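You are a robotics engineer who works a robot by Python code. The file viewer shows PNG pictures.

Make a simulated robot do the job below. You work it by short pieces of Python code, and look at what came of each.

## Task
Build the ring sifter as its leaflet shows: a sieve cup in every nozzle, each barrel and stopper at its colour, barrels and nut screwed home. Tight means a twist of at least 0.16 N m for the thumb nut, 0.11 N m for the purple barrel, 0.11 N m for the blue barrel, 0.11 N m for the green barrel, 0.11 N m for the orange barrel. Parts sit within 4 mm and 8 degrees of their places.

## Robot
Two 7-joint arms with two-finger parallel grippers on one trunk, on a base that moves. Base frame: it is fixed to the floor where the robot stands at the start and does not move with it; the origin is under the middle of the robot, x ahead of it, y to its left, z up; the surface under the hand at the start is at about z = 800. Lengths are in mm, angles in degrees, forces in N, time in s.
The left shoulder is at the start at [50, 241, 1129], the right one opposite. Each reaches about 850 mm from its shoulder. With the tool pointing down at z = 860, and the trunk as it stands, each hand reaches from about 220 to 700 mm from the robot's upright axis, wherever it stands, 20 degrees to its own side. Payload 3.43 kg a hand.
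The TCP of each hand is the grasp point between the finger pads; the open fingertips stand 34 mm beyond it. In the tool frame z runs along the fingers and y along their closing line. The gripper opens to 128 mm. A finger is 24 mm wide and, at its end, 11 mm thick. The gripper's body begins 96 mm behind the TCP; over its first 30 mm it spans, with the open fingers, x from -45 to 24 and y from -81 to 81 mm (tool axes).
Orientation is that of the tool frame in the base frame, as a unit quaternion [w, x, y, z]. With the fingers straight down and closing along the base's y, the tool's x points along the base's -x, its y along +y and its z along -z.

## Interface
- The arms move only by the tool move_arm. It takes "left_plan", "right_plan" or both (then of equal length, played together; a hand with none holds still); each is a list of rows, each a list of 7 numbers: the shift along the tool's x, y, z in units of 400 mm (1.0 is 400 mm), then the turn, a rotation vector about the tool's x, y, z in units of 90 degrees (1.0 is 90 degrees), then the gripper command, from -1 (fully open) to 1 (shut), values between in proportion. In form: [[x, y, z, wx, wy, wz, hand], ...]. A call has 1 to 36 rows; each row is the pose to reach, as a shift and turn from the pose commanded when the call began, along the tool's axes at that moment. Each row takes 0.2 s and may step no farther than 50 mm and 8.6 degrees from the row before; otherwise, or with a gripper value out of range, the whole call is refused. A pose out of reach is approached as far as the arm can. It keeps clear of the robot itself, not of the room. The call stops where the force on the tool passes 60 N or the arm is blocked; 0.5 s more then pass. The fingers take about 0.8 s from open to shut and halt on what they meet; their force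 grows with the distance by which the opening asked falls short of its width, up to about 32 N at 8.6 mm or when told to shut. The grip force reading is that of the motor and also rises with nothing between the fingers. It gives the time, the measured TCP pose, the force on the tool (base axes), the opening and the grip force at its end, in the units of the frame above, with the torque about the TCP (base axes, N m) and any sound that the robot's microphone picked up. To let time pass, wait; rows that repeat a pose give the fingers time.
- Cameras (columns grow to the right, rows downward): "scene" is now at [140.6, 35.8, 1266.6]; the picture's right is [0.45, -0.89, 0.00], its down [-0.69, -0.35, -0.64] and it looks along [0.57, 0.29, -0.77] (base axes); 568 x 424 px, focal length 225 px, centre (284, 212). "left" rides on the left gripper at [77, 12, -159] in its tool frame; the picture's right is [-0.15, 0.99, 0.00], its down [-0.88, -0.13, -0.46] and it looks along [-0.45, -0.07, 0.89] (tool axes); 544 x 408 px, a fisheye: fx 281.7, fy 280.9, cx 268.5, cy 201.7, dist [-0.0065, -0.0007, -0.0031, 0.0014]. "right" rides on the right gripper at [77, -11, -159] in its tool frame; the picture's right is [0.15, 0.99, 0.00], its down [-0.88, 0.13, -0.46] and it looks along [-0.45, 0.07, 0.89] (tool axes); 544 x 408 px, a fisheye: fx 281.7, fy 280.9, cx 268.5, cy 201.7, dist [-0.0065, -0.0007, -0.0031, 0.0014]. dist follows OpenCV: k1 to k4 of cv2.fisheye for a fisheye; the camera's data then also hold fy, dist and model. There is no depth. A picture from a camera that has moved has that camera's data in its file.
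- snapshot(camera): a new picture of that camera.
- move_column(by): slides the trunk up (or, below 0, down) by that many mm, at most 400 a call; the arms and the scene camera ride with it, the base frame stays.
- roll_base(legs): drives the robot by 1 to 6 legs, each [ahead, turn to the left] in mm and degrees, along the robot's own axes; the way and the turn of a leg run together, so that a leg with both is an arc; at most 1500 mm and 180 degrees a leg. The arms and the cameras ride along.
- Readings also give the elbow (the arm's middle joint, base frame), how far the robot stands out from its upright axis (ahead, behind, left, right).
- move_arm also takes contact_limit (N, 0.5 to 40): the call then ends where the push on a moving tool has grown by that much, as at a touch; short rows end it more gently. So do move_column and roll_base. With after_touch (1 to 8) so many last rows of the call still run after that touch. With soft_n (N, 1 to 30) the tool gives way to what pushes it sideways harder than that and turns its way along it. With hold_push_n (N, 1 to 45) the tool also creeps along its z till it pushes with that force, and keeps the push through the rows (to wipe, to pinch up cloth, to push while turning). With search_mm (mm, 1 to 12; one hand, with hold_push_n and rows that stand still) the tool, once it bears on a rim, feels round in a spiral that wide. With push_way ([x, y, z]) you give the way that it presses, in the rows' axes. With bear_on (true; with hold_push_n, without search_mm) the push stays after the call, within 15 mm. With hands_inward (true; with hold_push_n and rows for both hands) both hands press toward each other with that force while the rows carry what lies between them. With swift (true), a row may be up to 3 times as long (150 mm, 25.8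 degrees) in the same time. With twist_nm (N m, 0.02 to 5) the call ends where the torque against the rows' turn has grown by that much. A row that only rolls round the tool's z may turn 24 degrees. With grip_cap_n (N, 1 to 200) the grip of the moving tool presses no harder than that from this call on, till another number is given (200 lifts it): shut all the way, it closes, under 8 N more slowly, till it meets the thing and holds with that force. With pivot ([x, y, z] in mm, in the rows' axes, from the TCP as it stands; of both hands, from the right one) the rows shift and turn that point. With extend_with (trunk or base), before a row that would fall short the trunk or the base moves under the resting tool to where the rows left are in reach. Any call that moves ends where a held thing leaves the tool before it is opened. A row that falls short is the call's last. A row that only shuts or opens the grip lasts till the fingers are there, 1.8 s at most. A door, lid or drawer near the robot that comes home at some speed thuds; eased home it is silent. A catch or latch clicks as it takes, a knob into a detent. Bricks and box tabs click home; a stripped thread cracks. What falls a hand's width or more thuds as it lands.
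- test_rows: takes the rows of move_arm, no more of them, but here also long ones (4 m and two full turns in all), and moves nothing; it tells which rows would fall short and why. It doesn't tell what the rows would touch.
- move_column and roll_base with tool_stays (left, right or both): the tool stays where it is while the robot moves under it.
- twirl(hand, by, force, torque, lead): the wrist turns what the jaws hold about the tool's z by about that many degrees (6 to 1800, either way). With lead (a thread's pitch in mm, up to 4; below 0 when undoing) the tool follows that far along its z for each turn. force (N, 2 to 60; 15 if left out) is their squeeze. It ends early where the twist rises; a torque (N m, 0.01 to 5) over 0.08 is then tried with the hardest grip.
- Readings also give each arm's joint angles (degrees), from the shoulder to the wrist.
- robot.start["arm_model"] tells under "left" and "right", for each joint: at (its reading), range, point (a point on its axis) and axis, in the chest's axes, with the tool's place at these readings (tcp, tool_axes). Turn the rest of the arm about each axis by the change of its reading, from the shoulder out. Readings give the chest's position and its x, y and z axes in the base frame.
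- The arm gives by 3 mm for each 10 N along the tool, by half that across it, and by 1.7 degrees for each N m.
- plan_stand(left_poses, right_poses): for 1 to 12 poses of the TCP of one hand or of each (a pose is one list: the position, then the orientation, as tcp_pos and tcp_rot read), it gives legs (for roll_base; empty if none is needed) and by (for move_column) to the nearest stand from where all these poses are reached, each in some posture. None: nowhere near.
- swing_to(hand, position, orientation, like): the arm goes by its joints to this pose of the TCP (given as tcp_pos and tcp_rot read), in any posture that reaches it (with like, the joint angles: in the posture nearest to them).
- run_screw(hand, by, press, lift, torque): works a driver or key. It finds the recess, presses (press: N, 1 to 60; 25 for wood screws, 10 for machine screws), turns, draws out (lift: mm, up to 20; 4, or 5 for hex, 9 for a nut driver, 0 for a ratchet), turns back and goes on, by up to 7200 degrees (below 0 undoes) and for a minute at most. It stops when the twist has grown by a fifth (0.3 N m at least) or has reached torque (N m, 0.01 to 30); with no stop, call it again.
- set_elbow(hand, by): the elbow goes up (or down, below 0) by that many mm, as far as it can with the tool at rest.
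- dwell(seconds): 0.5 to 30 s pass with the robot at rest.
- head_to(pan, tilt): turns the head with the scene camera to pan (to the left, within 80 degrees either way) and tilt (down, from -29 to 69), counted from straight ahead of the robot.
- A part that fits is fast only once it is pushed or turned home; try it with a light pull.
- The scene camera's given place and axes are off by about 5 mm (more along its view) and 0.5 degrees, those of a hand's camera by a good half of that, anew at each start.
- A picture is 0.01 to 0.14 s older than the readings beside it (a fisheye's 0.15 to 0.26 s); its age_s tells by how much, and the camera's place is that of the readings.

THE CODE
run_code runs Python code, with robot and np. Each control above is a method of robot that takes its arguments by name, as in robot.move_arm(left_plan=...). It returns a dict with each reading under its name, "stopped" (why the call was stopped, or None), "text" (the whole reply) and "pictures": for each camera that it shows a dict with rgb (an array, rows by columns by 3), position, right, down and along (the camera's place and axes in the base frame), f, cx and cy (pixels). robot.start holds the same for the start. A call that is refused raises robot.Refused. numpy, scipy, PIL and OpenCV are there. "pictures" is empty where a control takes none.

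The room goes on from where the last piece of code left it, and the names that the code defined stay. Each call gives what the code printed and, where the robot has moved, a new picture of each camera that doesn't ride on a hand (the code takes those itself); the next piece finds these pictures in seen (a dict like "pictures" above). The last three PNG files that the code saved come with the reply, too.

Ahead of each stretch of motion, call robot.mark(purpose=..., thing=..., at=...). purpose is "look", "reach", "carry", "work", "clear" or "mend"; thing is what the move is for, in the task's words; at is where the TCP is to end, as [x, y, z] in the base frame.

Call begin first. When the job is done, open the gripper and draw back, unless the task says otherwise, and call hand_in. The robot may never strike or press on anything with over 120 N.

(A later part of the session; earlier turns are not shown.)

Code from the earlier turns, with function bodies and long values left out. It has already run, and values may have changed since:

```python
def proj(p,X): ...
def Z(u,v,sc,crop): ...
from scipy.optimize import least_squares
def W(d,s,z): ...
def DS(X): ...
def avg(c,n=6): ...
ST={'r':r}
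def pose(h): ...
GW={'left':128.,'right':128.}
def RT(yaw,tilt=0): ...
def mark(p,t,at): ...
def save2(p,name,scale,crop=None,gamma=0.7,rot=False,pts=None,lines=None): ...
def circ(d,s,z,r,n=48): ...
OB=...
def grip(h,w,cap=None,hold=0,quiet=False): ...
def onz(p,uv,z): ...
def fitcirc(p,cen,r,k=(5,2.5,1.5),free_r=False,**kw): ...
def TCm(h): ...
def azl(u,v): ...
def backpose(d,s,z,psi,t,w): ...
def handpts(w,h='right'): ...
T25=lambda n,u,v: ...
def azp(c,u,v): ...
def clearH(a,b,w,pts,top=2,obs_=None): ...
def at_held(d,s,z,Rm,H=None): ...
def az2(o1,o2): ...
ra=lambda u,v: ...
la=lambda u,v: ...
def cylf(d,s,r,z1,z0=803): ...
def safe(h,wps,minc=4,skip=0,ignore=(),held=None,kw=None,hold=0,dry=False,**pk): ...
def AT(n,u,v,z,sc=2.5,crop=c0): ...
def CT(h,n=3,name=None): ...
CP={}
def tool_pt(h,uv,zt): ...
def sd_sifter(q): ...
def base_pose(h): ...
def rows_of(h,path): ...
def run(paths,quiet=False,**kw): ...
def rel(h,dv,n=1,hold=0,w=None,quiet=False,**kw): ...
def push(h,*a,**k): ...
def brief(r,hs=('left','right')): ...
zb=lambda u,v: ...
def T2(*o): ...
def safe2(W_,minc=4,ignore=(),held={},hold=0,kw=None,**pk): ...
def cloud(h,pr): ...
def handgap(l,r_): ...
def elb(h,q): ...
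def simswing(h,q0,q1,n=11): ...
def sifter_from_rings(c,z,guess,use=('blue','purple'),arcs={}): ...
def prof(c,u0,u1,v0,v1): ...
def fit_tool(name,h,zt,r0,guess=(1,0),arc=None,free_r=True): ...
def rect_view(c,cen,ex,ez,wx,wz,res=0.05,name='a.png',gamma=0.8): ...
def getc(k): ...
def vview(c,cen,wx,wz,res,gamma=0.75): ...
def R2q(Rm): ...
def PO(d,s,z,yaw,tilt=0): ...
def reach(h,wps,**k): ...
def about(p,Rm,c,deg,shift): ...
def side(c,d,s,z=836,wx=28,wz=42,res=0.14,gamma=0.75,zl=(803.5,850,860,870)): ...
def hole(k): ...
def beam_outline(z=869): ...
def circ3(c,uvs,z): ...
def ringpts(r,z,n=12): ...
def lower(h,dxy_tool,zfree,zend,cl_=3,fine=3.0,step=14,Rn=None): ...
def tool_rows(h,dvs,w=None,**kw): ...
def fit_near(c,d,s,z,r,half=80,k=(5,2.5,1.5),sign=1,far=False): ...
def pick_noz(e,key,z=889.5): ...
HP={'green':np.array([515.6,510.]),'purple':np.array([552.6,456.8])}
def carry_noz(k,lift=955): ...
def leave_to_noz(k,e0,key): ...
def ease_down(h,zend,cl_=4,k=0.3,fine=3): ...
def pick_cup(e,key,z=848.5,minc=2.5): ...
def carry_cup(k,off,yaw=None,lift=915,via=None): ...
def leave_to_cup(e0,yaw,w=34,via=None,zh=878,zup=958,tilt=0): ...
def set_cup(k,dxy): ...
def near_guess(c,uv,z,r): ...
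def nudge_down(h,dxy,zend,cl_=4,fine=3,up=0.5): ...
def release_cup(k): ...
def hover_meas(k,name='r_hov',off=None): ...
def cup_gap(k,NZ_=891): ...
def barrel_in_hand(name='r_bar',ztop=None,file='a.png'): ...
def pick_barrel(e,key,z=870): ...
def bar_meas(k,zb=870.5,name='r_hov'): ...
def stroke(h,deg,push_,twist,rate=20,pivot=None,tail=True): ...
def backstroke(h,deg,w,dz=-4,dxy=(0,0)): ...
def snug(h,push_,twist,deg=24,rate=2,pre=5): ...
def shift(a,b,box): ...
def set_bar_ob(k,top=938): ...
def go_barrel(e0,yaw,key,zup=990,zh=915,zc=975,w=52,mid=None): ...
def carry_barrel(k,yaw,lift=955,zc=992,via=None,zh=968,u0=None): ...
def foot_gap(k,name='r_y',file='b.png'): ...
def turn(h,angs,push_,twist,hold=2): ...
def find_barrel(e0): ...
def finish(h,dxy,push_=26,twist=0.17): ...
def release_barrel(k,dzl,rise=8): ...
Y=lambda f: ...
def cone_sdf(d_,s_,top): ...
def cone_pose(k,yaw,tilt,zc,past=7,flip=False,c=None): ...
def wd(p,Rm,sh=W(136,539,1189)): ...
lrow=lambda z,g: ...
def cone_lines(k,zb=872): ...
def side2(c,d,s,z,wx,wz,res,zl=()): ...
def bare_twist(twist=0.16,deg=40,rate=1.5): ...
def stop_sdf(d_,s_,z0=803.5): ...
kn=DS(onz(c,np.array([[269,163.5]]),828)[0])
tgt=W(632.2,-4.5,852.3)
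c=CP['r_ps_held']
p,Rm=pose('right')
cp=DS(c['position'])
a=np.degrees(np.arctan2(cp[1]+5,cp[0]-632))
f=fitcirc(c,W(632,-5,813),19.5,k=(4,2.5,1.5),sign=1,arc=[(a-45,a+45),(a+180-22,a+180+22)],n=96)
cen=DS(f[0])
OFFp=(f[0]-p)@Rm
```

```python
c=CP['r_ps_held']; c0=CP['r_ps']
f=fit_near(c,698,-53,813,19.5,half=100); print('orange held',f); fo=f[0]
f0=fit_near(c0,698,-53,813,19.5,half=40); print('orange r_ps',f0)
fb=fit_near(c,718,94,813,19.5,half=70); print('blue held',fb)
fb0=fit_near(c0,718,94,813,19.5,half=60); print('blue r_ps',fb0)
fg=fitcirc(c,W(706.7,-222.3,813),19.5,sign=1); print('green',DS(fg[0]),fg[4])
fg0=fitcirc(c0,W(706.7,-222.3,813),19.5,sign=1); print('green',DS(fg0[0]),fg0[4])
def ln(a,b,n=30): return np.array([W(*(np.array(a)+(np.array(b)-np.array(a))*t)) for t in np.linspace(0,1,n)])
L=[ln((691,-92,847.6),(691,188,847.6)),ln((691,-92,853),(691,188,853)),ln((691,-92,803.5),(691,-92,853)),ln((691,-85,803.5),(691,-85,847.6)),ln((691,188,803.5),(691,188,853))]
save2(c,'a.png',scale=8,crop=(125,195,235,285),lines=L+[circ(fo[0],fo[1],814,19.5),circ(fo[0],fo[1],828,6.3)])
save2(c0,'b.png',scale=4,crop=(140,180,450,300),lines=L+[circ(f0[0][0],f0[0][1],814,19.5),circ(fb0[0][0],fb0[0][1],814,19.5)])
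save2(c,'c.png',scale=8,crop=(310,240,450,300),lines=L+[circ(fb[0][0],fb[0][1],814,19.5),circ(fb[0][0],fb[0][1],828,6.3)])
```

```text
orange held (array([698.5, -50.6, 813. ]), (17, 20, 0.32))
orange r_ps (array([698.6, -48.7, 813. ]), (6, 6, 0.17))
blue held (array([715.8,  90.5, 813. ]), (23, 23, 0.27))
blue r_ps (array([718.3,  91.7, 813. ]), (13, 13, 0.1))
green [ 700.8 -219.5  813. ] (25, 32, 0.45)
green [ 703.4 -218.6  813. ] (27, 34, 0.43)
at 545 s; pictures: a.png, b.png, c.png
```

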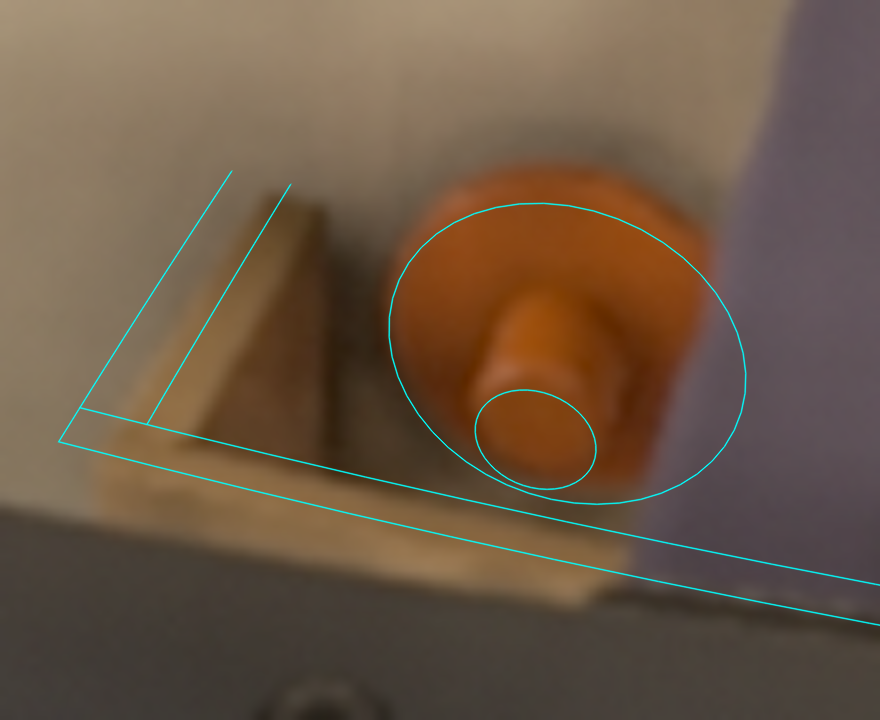

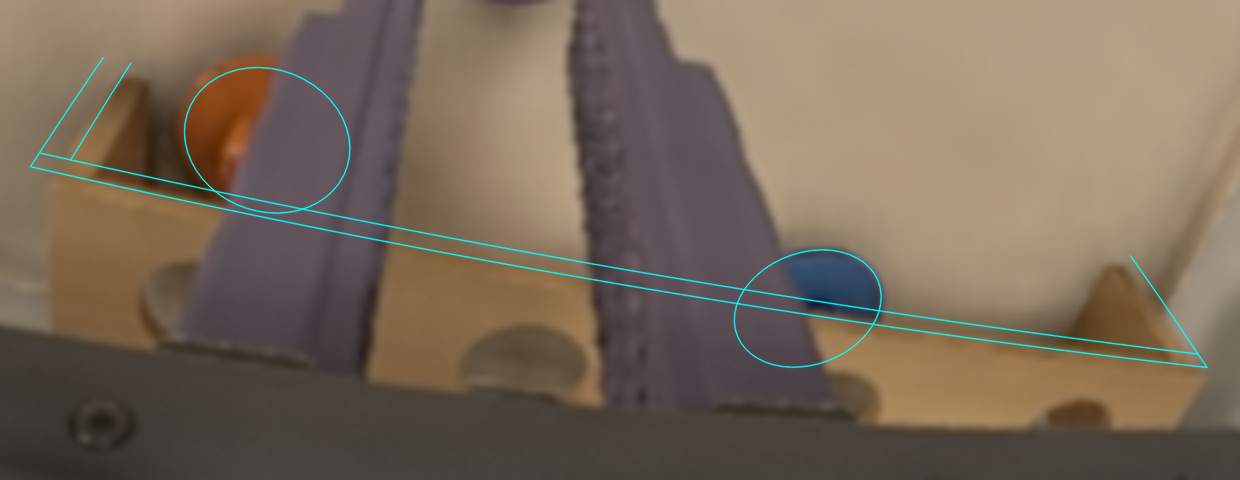

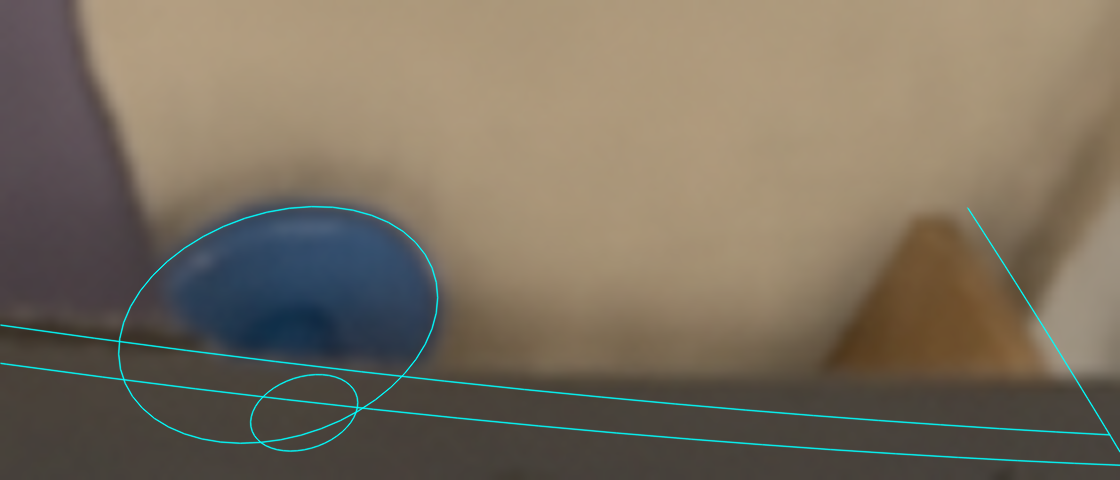

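```python
print(HP)
OB.pop('pstop',None)
heldS=np.vstack([ringpts(15,49,16),ringpts(19.6,42,16),ringpts(19.6,38,16)])
for yaw in (30,45,60,75):
    wps=[(W(628,5,900),RT(8,0),None),(W(590,200,1000),RT(yaw*.6,0),None),(W(552.3,457,1001),RT(yaw,0),None),(W(552.3,457,978),RT(yaw,0),None)]
    print(yaw,reach('right',wps))
```

```text
{'green': array([515. , 510.5]), 'purple': array([552.3, 457. ]), 'blue': array([638.5, 335.5]), 'orange': array([675.3, 280.5])}
30 ok
45 ok
60 ok
75 ok
at 545 s; pictures: scene
```

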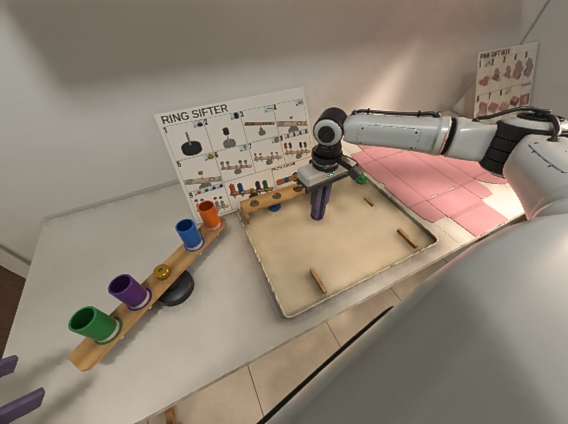

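```python
tgt=W(552.3,457,1001)
mark('carry','purple stopper',W(552.3,457,981))
print(handgap((pose('left')[0],pose('left')[1],66),(tgt,RT(35,0),12)))
wps=[(W(628,0,895),RT(7,0),None),(W(575,250,1010),RT(24,0),None),(W(553,440,1008),RT(35,0),None),(tgt,RT(35,0),None)]
r=safe('right',wps,minc=4,skip=1,held=heldS,hold=2)
c=CT('right',3,'r_pp1')
save2(c,'a.png',scale=6,crop=(195,105,345,235),lines=[circ(552.3,457,939,19),circ(552.3,457,939,15.7)])
print(DS(pose('right')[0]))
```

```text
131.9
clear (12.0, 'held', 'np', 15) rows 16 
right DS [ 553.6  455.4 1001. ] yaw 34.9 tilt 0.5 F [ 0.   0.2 -0.3] [0.23, 0.15, -0.15] T [0.0, 0.04, -0.03] w 12.5 ff 16.3 q [92.2, -4.4, -82.3, 71.4, 89.3, -97.6, 51.1]
  t 548.4 stopped:  []
[ 553.6  455.4 1001. ]
at 548 s; pictures: scene, a.png
```

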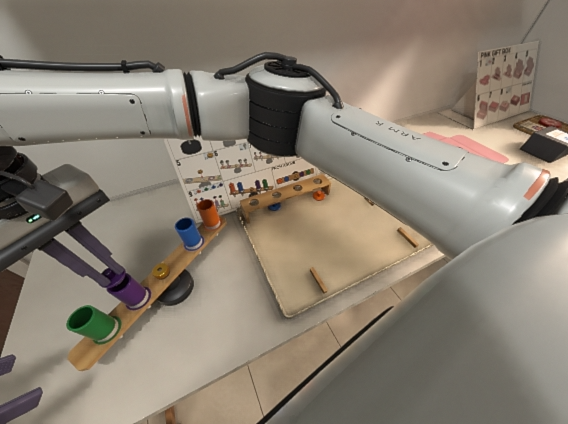

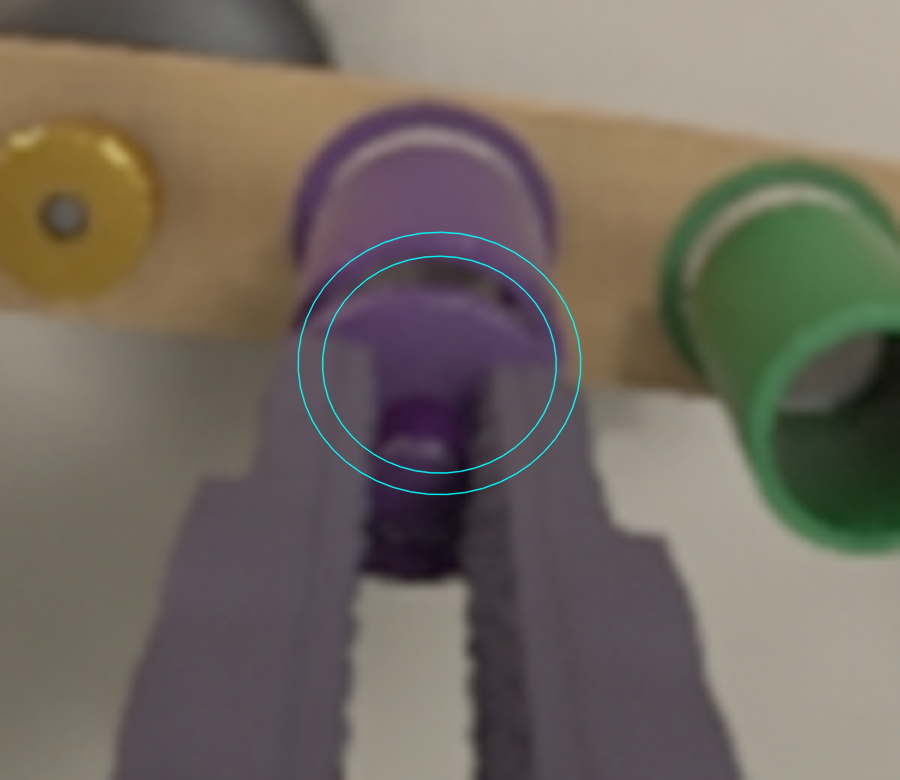

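```python
c=CP['r_pp1']; p,Rm=pose('right')
save2(c,'a.png',scale=12,crop=(230,115,305,210),gamma=0.6)
for nm,(d,s) in [('green',HP['green']),('blue',HP['blue']),('orange',HP['orange'])]:
    for z in (937,939,941):
        f=fitcirc(c,W(d,s,z),15.7,free_r=True,sign=1,k=(3,2,1.5)); print(nm,z,DS(f[0]),round(f[1],2),f[4])
save2(c,'b.png',scale=2)
```

```text
green 937 [517.7 509.4 937. ] 15.73 (46, 46, 0.18)
green 939 [517.6 510.2 939. ] 16.99 (33, 37, 0.44)
green 941 [517.7 509.1 941. ] 16.94 (33, 38, 0.41)
blue 937 [639.7 333.4 937. ] 15.66 (42, 42, 0.11)
blue 939 [638.4 334.1 939. ] 15.51 (42, 42, 0.12)
blue 941 [637.  334.7 941. ] 15.38 (42, 42, 0.12)
orange 937 [677.3 280.1 937. ] 15.89 (42, 44, 0.23)
orange 939 [675.6 281.3 939. ] 15.73 (43, 45, 0.27)
orange 941 [673.8 282.4 941. ] 15.58 (43, 45, 0.27)
at 548 s; pictures: a.png, b.png
```

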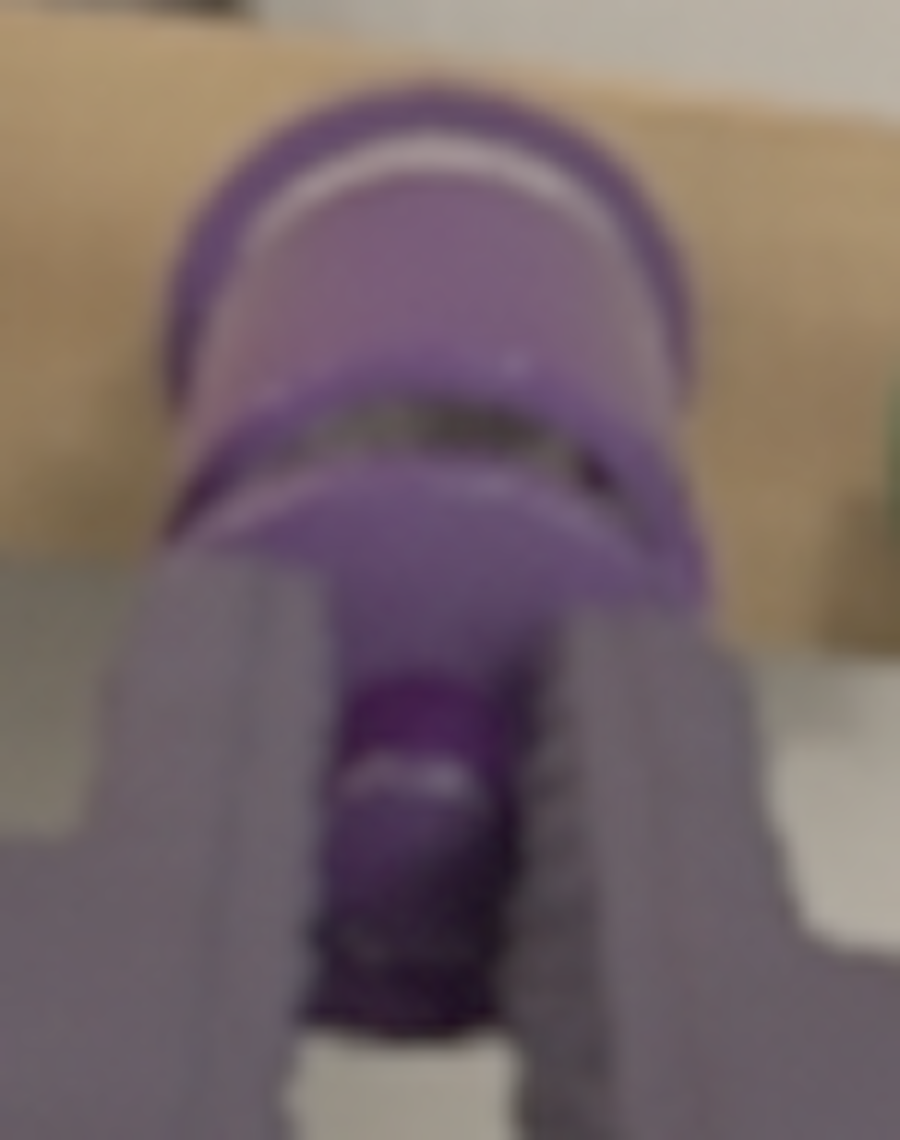

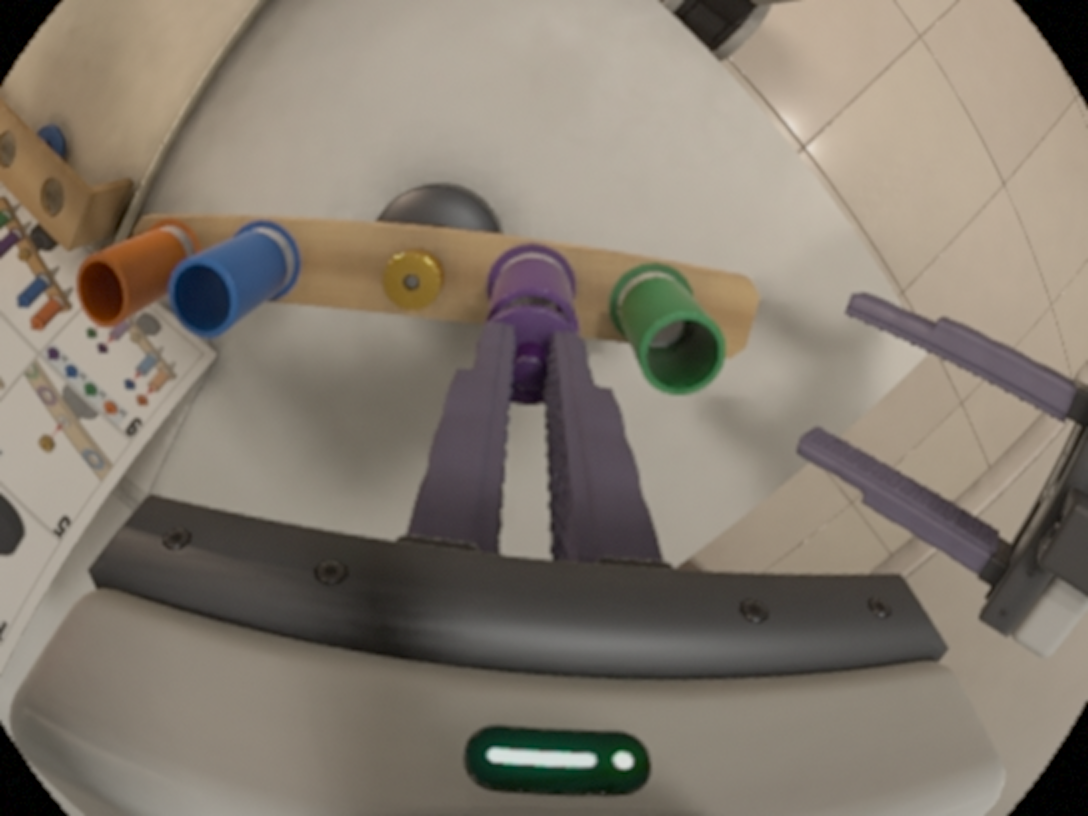

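```python
c=CP['r_pp1']; p,Rm=pose('right'); crop=(230,115,305,210)
inn=np.array([Z(u,v,12,crop) for u,v in [(440,396),(330,418),(540,420),(600,462)]])
out=np.array([Z(u,v,12,crop) for u,v in [(430,345),(703,575),(165,535)]])
z=938.5
Xi=np.array([DS(x) for x in onz(c,inn,z)]); Xo=np.array([DS(x) for x in onz(c,out,z)])
s_=least_squares(lambda x:np.r_[np.hypot(Xi[:,0]-x[0],Xi[:,1]-x[1])-15.7,np.hypot(Xo[:,0]-x[0],Xo[:,1]-x[1])-18.7],[553,456]); print(s_.x,s_.fun)
print('base flange',fit_near(c,553,456,875,21,half=85,k=(3,2,1.5)))
cen=s_.x
# held flange
hf=p+Rm@OFFp; hd=DS(hf)
cp=DS(c['position']); a=np.degrees(np.arctan2(cp[1]-hd[1],cp[0]-hd[0]))
f=fitcirc(c,hf,19.5,k=(2,1.5),sign=0,arc=[(a-30,a+30),(a+180-20,a+180+20)],n=120); print('held',DS(f[0]),f[4],(f[0]-p)@Rm, hd)
print('target in tool',(W(cen[0],cen[1],z)-p)@Rm)
save2(c,'a.png',scale=12,crop=crop,gamma=0.6,lines=[circ(cen[0],cen[1],z,15.7),circ(cen[0],cen[1],z,18.7),circ(*DS(f[0]),19.5)])
```

```text
[553.81359493 455.83311866] [-0.12446745 -0.19487519 -0.0314512   0.03229712  0.36951497 -0.18613632 -0.10399693]
base flange (array([552.9, 453.8, 875. ]), (31, 34, 0.38))
held [554.2 455.4 962.1] (33, 33, 0.28) [-0.27769735 -0.18826367 38.89937089] [554.2 455.5 962.1]
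target in tool [ 0.0115392   0.47435657 62.50036741]
at 548 s; pictures: a.png
```

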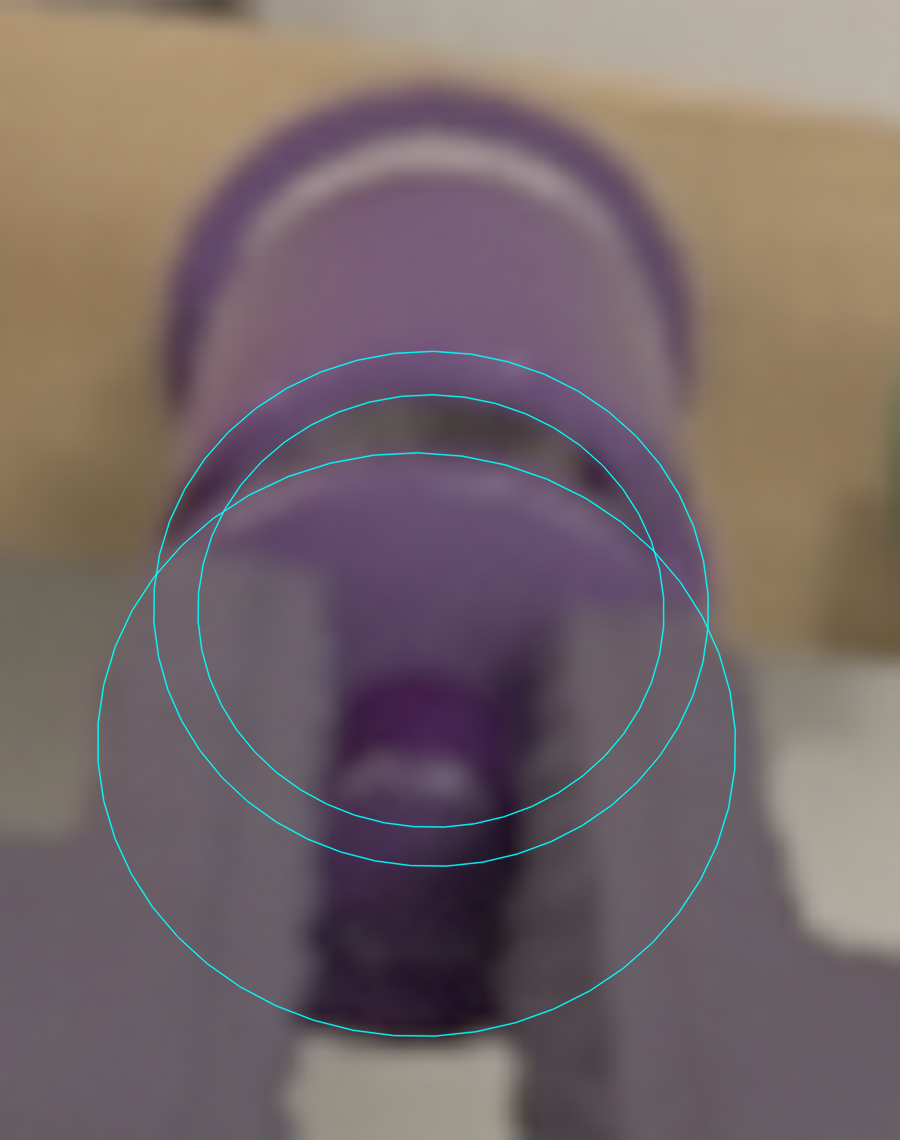

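```python
r=nudge_down('right',[1.0,0.8],977.5,cl_=3,fine=3,up=-2)
r=robot.dwell(seconds=0.5); ST['r']=r; brief(r,('right',))
c=CT('right',3,'r_pp2')
save2(c,'a.png',scale=12,crop=(230,115,305,210),gamma=0.6)
save2(c,'b.png',scale=2)
```

```text
right DS [551.6 456.3 981.2] yaw 35.0 tilt 0.4 F [1.3 0.1 0.2]  T [0.0, 0.0, 0.02] w 12.5 ff 15.4 q [90.2, -4.7, -83.4, 71.6, 87.9, -96.5, 51.3]
  t 550.9 stopped: stopped in row 9 (right hand): the force on the tool changed by as much as was asked; the commanded pose now l []
right DS [551.6 456.3 981.2] yaw 35.0 tilt 0.4 F [-0.2 -0.1 -0.6] [-0.05, 0.16, 0.5] T [-0.01, 0.0, -0.02] w 12.5 ff 15.8 q [90.2, -4.6, -83.4, 71.6, 87.9, -96.5, 51.3]
  t 551.4 stopped:  []
at 551 s; pictures: scene, a.png, b.png
```

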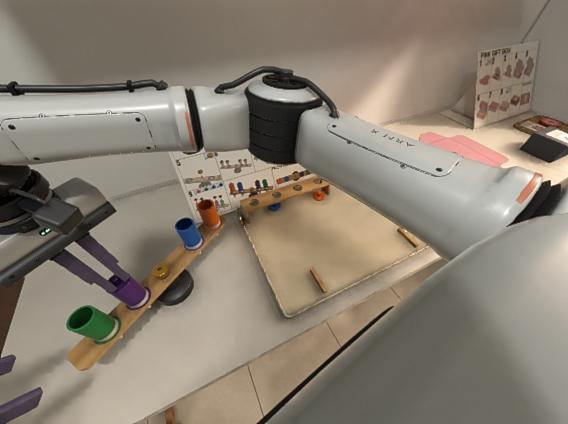

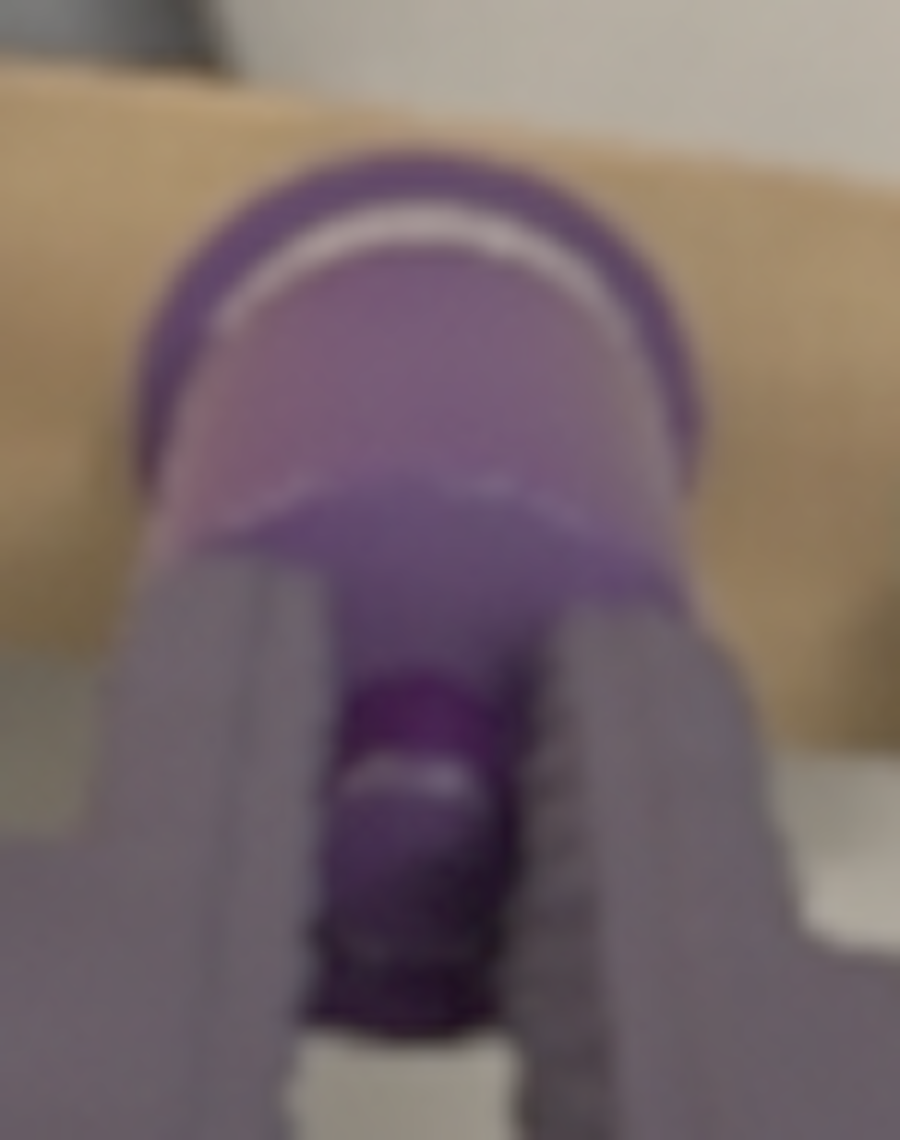

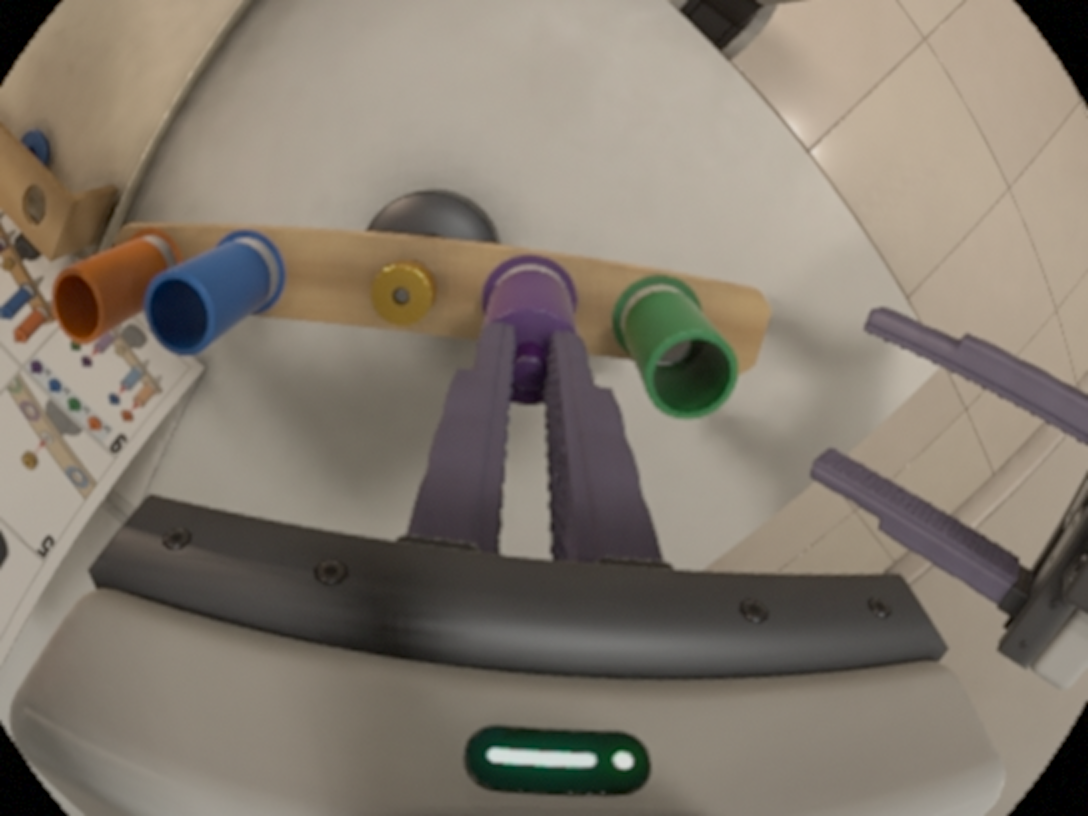

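```python
sc=avg('scene',6)
save2(sc,'a.png',scale=12,crop=(85,255,160,320),gamma=0.6)
c=CP['r_pp2']
for nm,(d,s) in [('green',(517.7,509.4)),('blue',HP['blue']),('orange',HP['orange'])]:
    for z in (937,939):
        f=fitcirc(c,W(d,s,z),15.7,free_r=True,sign=1,k=(3,2,1.5)); print(nm,z,DS(f[0]),round(f[1],2),f[4])
```

```text
green 937 [516.4 509.8 937. ] 15.77 (47, 47, 0.2)
green 939 [517.9 509.  939. ] 17.01 (34, 39, 0.41)
blue 937 [640.2 335.  937. ] 17.17 (38, 42, 0.41)
blue 939 [638.6 335.7 939. ] 17.0 (40, 42, 0.45)
orange 937 [676.2 280.9 937. ] 15.75 (46, 48, 0.25)
orange 939 [674.3 282.1 939. ] 15.58 (46, 48, 0.25)
at 551 s; pictures: a.png
```

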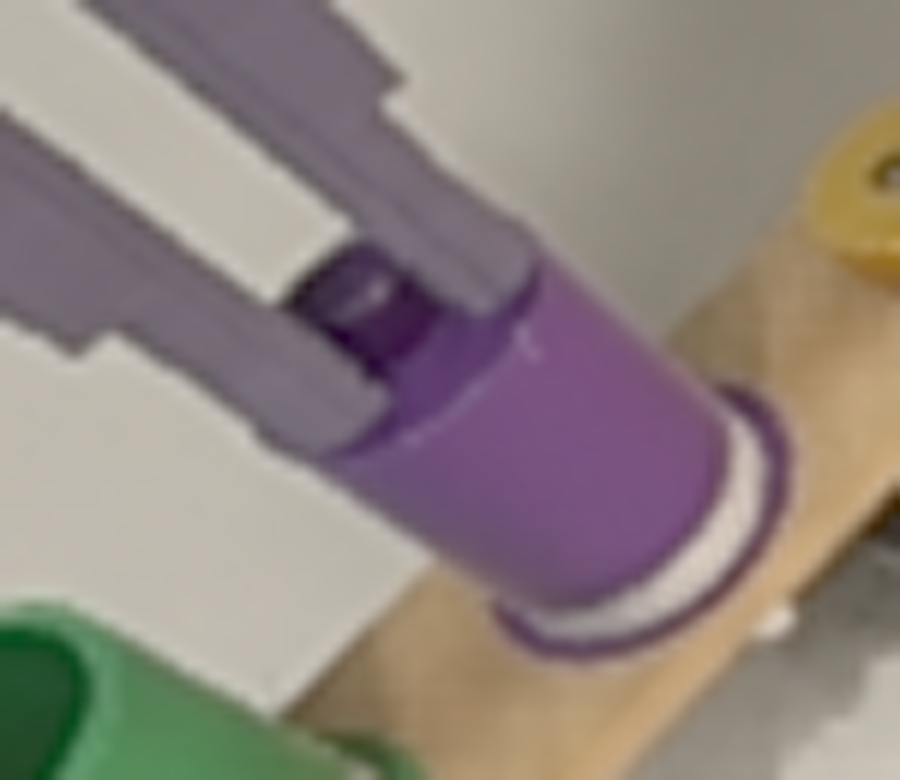

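```python
mark('work','purple stopper',W(551.6,456.3,979))
r=push('right',7,None,5)
print(r['text'][:600])
c=CT('right',3,'r_pp3')
for nm,(d,s) in [('green',(516.4,509.8)),('orange',(676.2,280.9))]:
    f=fitcirc(c,W(d,s,937),15.7,free_r=True,sign=1,k=(3,2,1.5)); print(nm,DS(f[0]),round(f[1],2),f[4])
sc2=avg('scene',6)
save2(sc2,'a.png',scale=12,crop=(85,255,160,320),gamma=0.6)
save2(c,'b.png',scale=12,crop=(230,115,305,210),gamma=0.6)
```

```text
right DS [550.7 456.8 980.1] yaw 35.0 tilt 0.4 F [-0.9 -0.5  5.9] [-0.97, 0.08, 5.34] T [-0.06, -0.02, 0.0] w 12.5 ff 15.5 q [90.0, -4.7, -83.5, 71.4, 87.8, -96.4, 51.3]
  t 552.5 stopped:  []
time_s: 552.5
left_tcp_pos: [303.1, 691.2, 944.1]
left_tcp_rot: [0.322, 0.334, 0.877, -0.122]
left_contact_force: [-0.2, 0.0, 0.0]
left_mean force: [0.3, -0.08, -0.12]
left_wrist_torque: [0.03, 0.0, 0.0]
left_gripper_width: 66.5
left_finger_force: 0.0
left_joint angles: [75.7, 90.1, -87.8, 127.0, 107.2, -46.1, -39.3]
left_elbow: [-104.2, 844.9, 1177.2]
right_tcp_pos: [430.9, 571.2, 980.1]
right_tcp_rot: [0.001, -0.409, 0.913, -0.003]
right_contact_force: [-0.8, -0.7, 5.9]
right_mean force: [-0.97, 0.08, 5.34]
right_wrist_torque: [-0.06, -0.02, 0.0]
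right_gripper_width: 12.5
right_finger_force:
green [516.1 510.2 937. ] 16.92 (33, 37, 0.43)
orange [678.8 279.7 937. ] 16.34 (45, 48, 0.23)
at 553 s; pictures: scene, a.png, b.png
```

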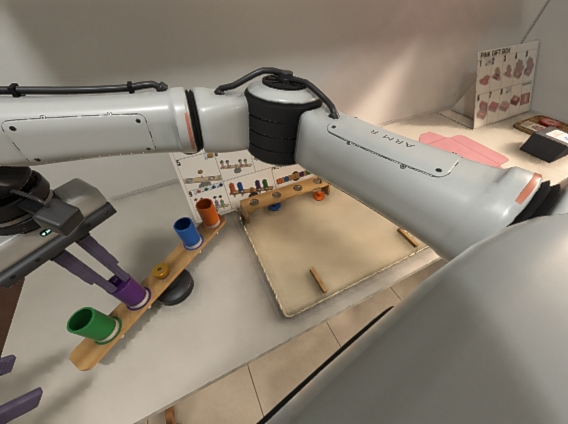

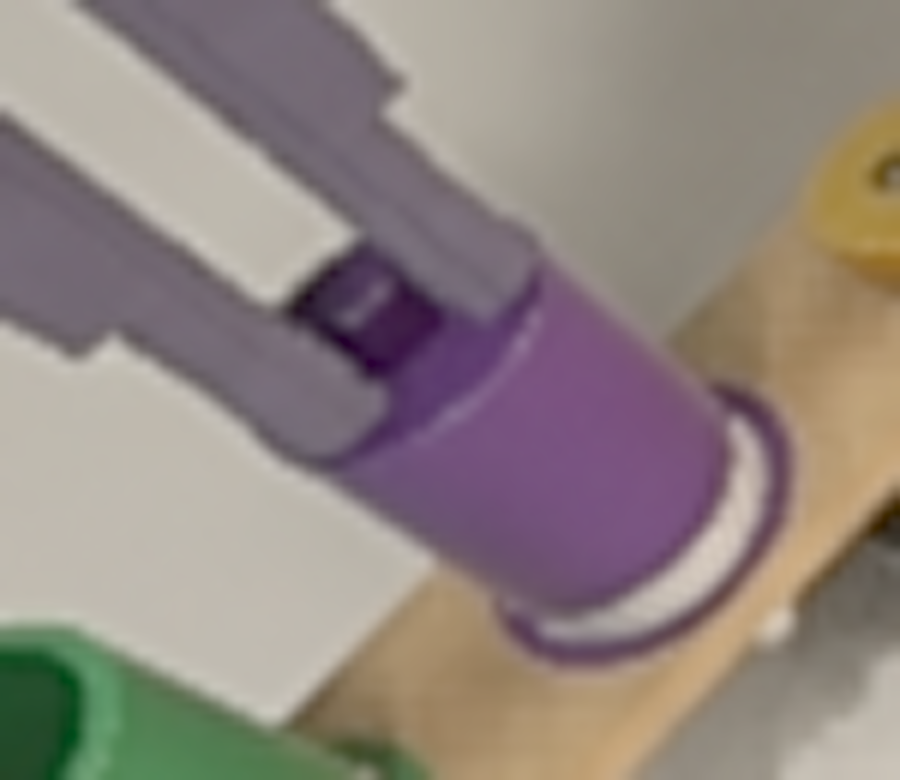

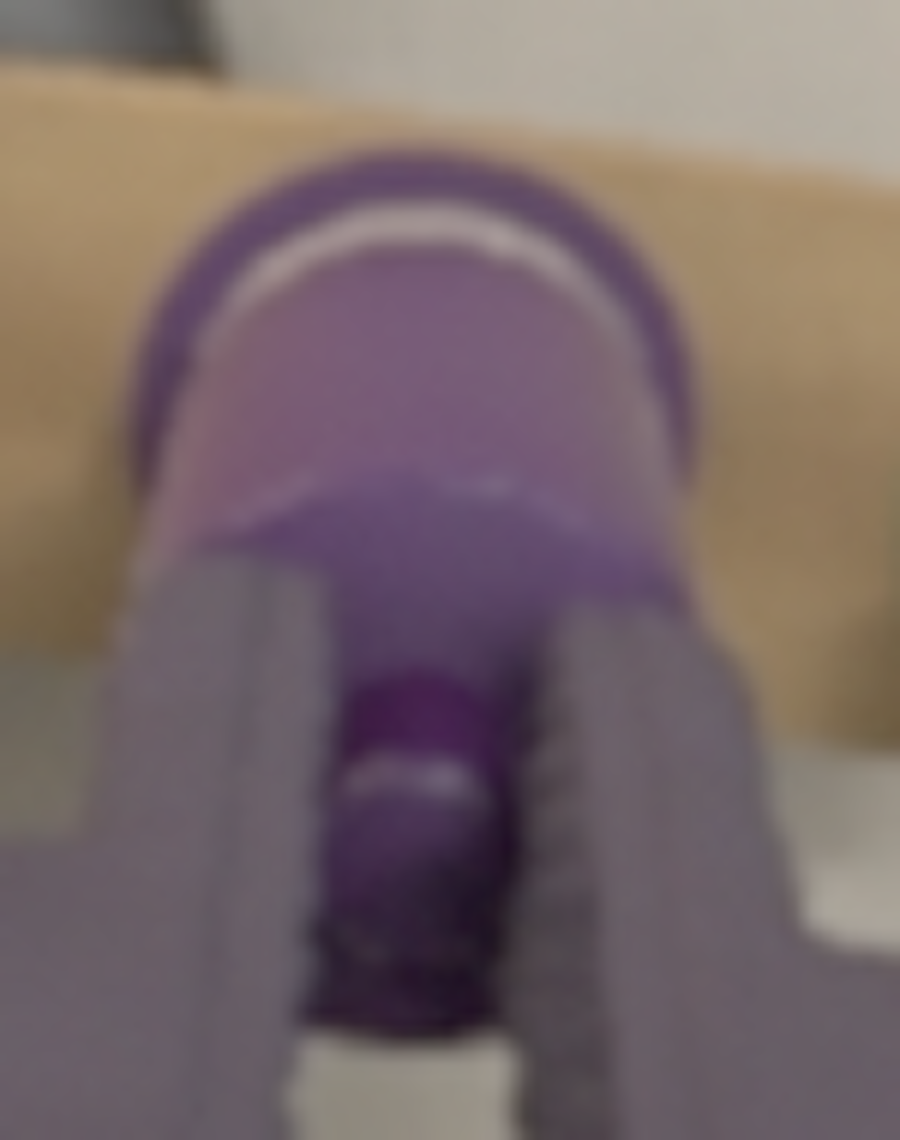

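```python
cl=CT('left',6,'l_pp')
uv=proj(cl,np.array([W(552,456,935)]))[0]; print(uv,DS(cl['position']))
u,v=int(uv[0]),int(uv[1])
save2(cl,'a.png',scale=10,crop=(max(u-45,0),max(v-45,0),u+45,v+45),gamma=0.55)
save2(cl,'b.png',scale=2)
```

```text
[285.99295657 245.14338353] [ 362.1  739.9 1016.2]
at 553 s; pictures: a.png, b.png
```

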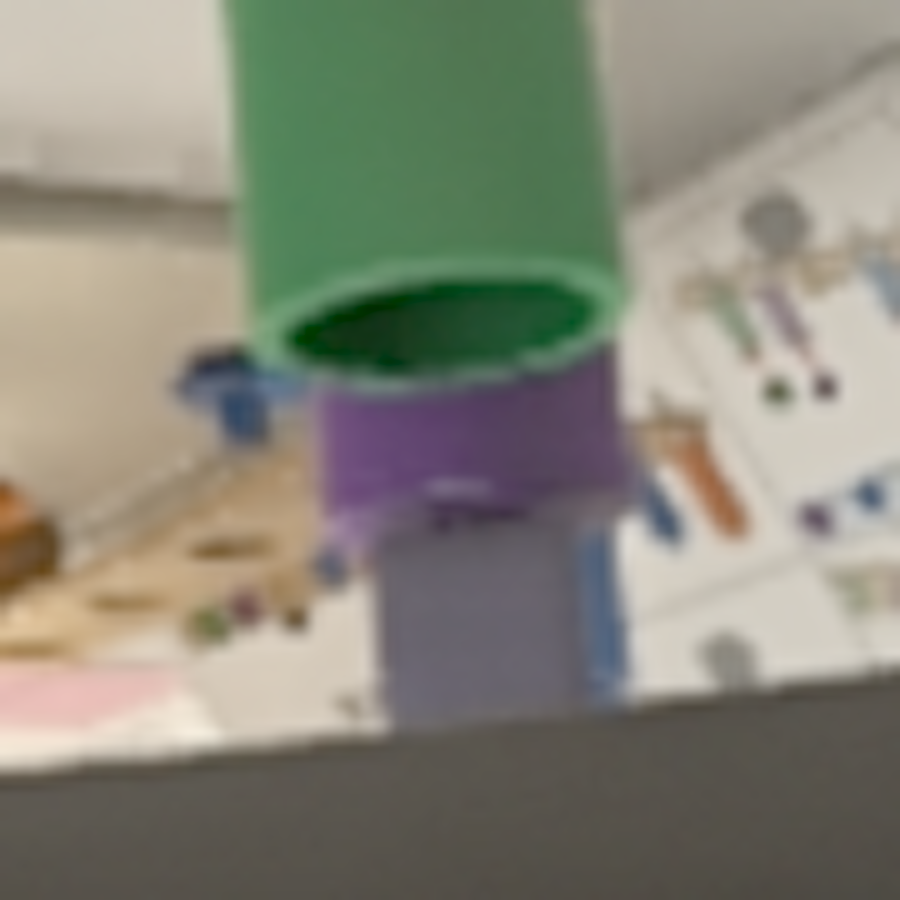

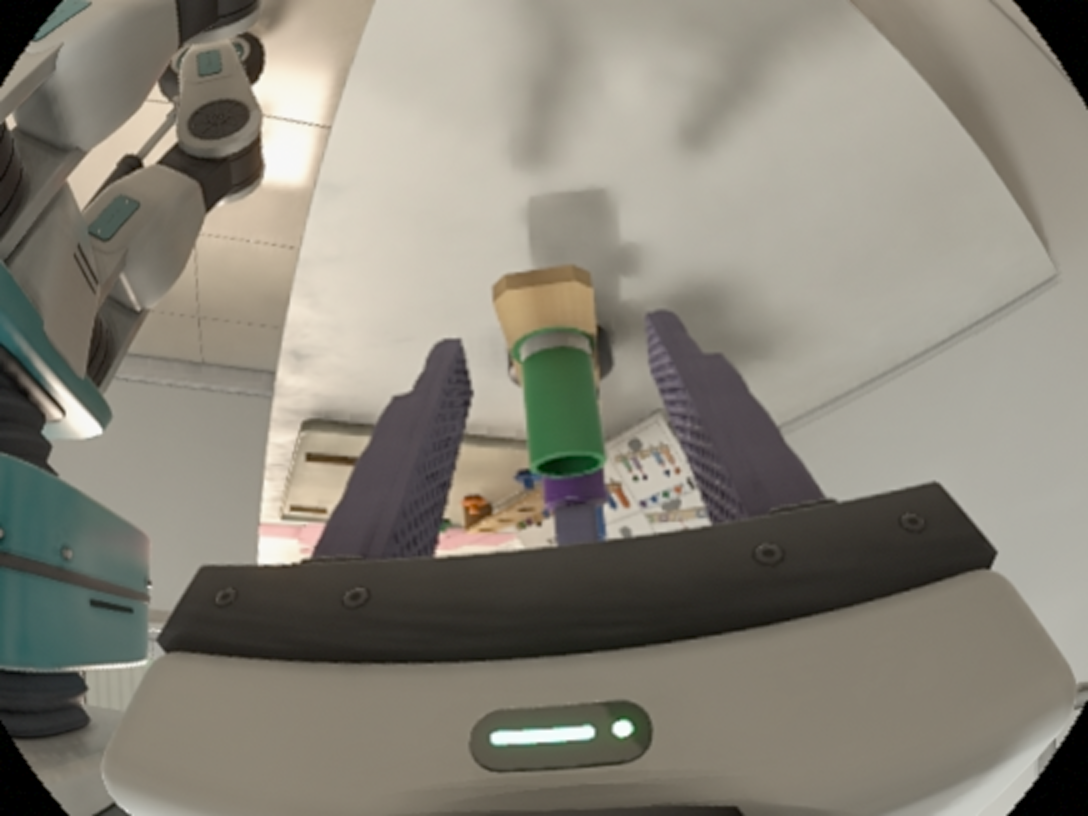

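```python
OB['sp_']=stop_sdf(552.5,456.5,932)
OB['gstop']=stop_sdf(703,-220)
mark('clear','purple stopper',W(551,457,1008))
r=tool_rows('right',[(0,0,-1.5),(0,0,-1.5),(0,0,-1.5)],w=27); GW['right']=27
tgt=W(704,-221,884)
mark('reach','green stopper',W(703,-220,852))
wps=[(W(551,456.5,1018),RT(35,0),None),(W(590,150,1005),RT(15,0),None),(W(695,-200,915),RT(-10,0),None),(tgt,RT(-12,0),None)]
r=safe('right',wps,minc=1.5,hold=2,rad=30)
c=CT('right',3,'r_gs')
save2(c,'a.png',scale=2)
```

```text
right DS [552.2 455.8 977.9] yaw 35.0 tilt 0.3 F [-0.5  0.8  0.6] [-0.49, -0.08, 2.15] T [0.06, -0.01, -0.02] w 26.6 ff 1.2 q [89.9, -4.4, -83.5, 71.8, 87.7, -96.3, 51.3]
  t 553.3 stopped:  []
clear (7.3, 'fL', 'sp_', 0) rows 22 
right DS [ 705.9 -219.8  883.2] yaw -12.0 tilt 0.4 F [ 0.2 -0.   0.6] [0.34, -0.2, -0.14] T [-0.01, -0.03, 0.01] w 26.5 ff 0.1 q [74.3, 64.4, -76.4, 50.4, 85.4, -85.2, 7.6]
  t 558.2 stopped:  []
at 558 s; pictures: scene, a.png
```

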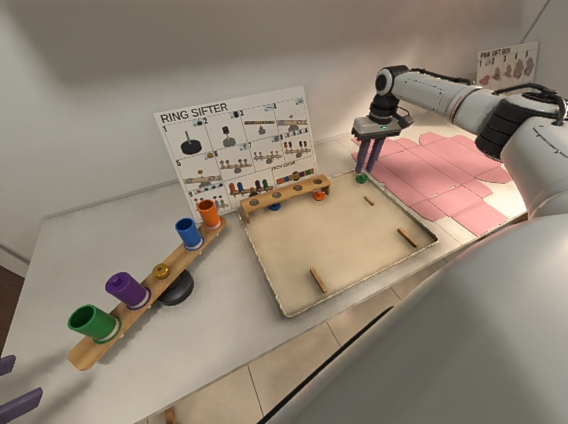

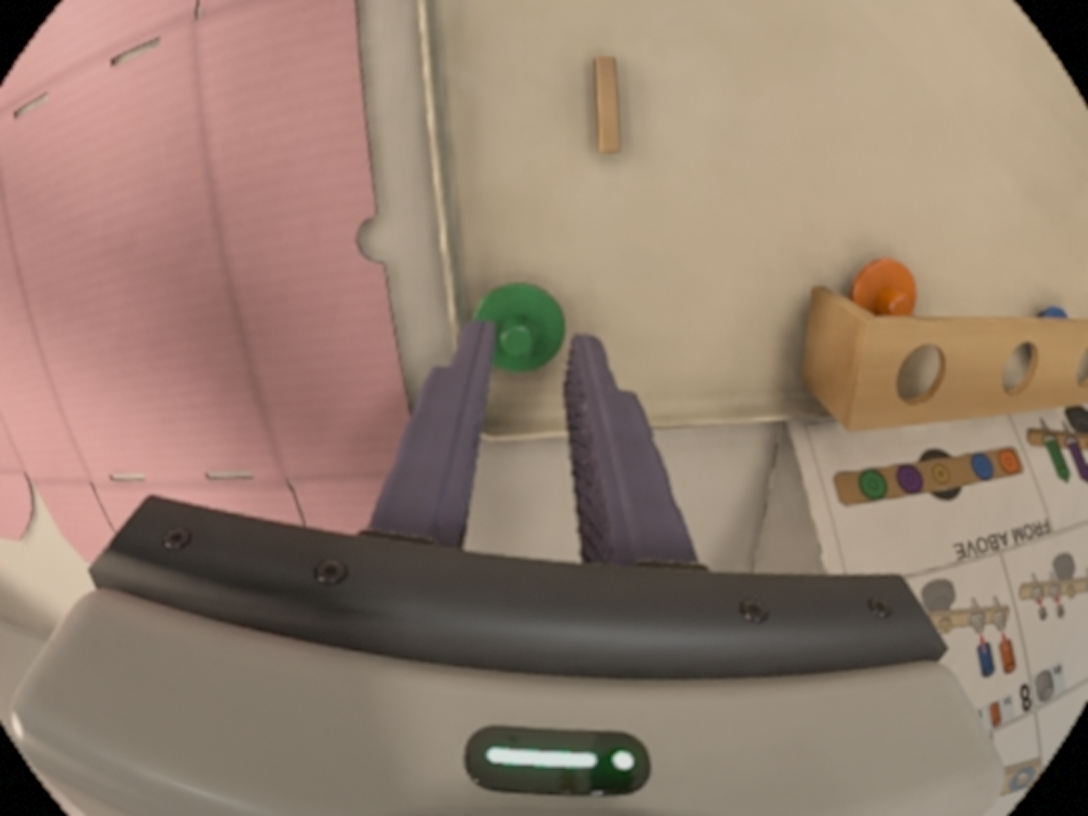

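```python
c=CP['r_gs']; p,Rm=pose('right')
g0=DS(onz(c,np.array([[260,163.5]]),813)[0])
f=fitcirc(c,W(g0[0],g0[1],813),19.5,k=(4,2.5,1.5),free_r=True,sign=1)
cen=DS(f[0]); print(cen,f[1],f[4],(f[0]-p)@Rm)
save2(c,'a.png',scale=8,crop=(205,120,315,210),lines=[circ(cen[0],cen[1],814,f[1]),circ(cen[0],cen[1],828,6.3)])
rim=[DS(x) for x in onz(c,np.array([[218,75],[225,140],[228,160]]),813)]; print(rim)
```

```text
[ 706.7 -224.5  813. ] 19.691232300976434 (36, 38, 0.32) [-1.70578475 -4.90063279 70.17563487]
[array([ 630.4, -249.7,  813. ]), array([ 683.8, -250.2,  813. ]), array([ 701.3, -249.9,  813. ])]
at 558 s; pictures: a.png
```

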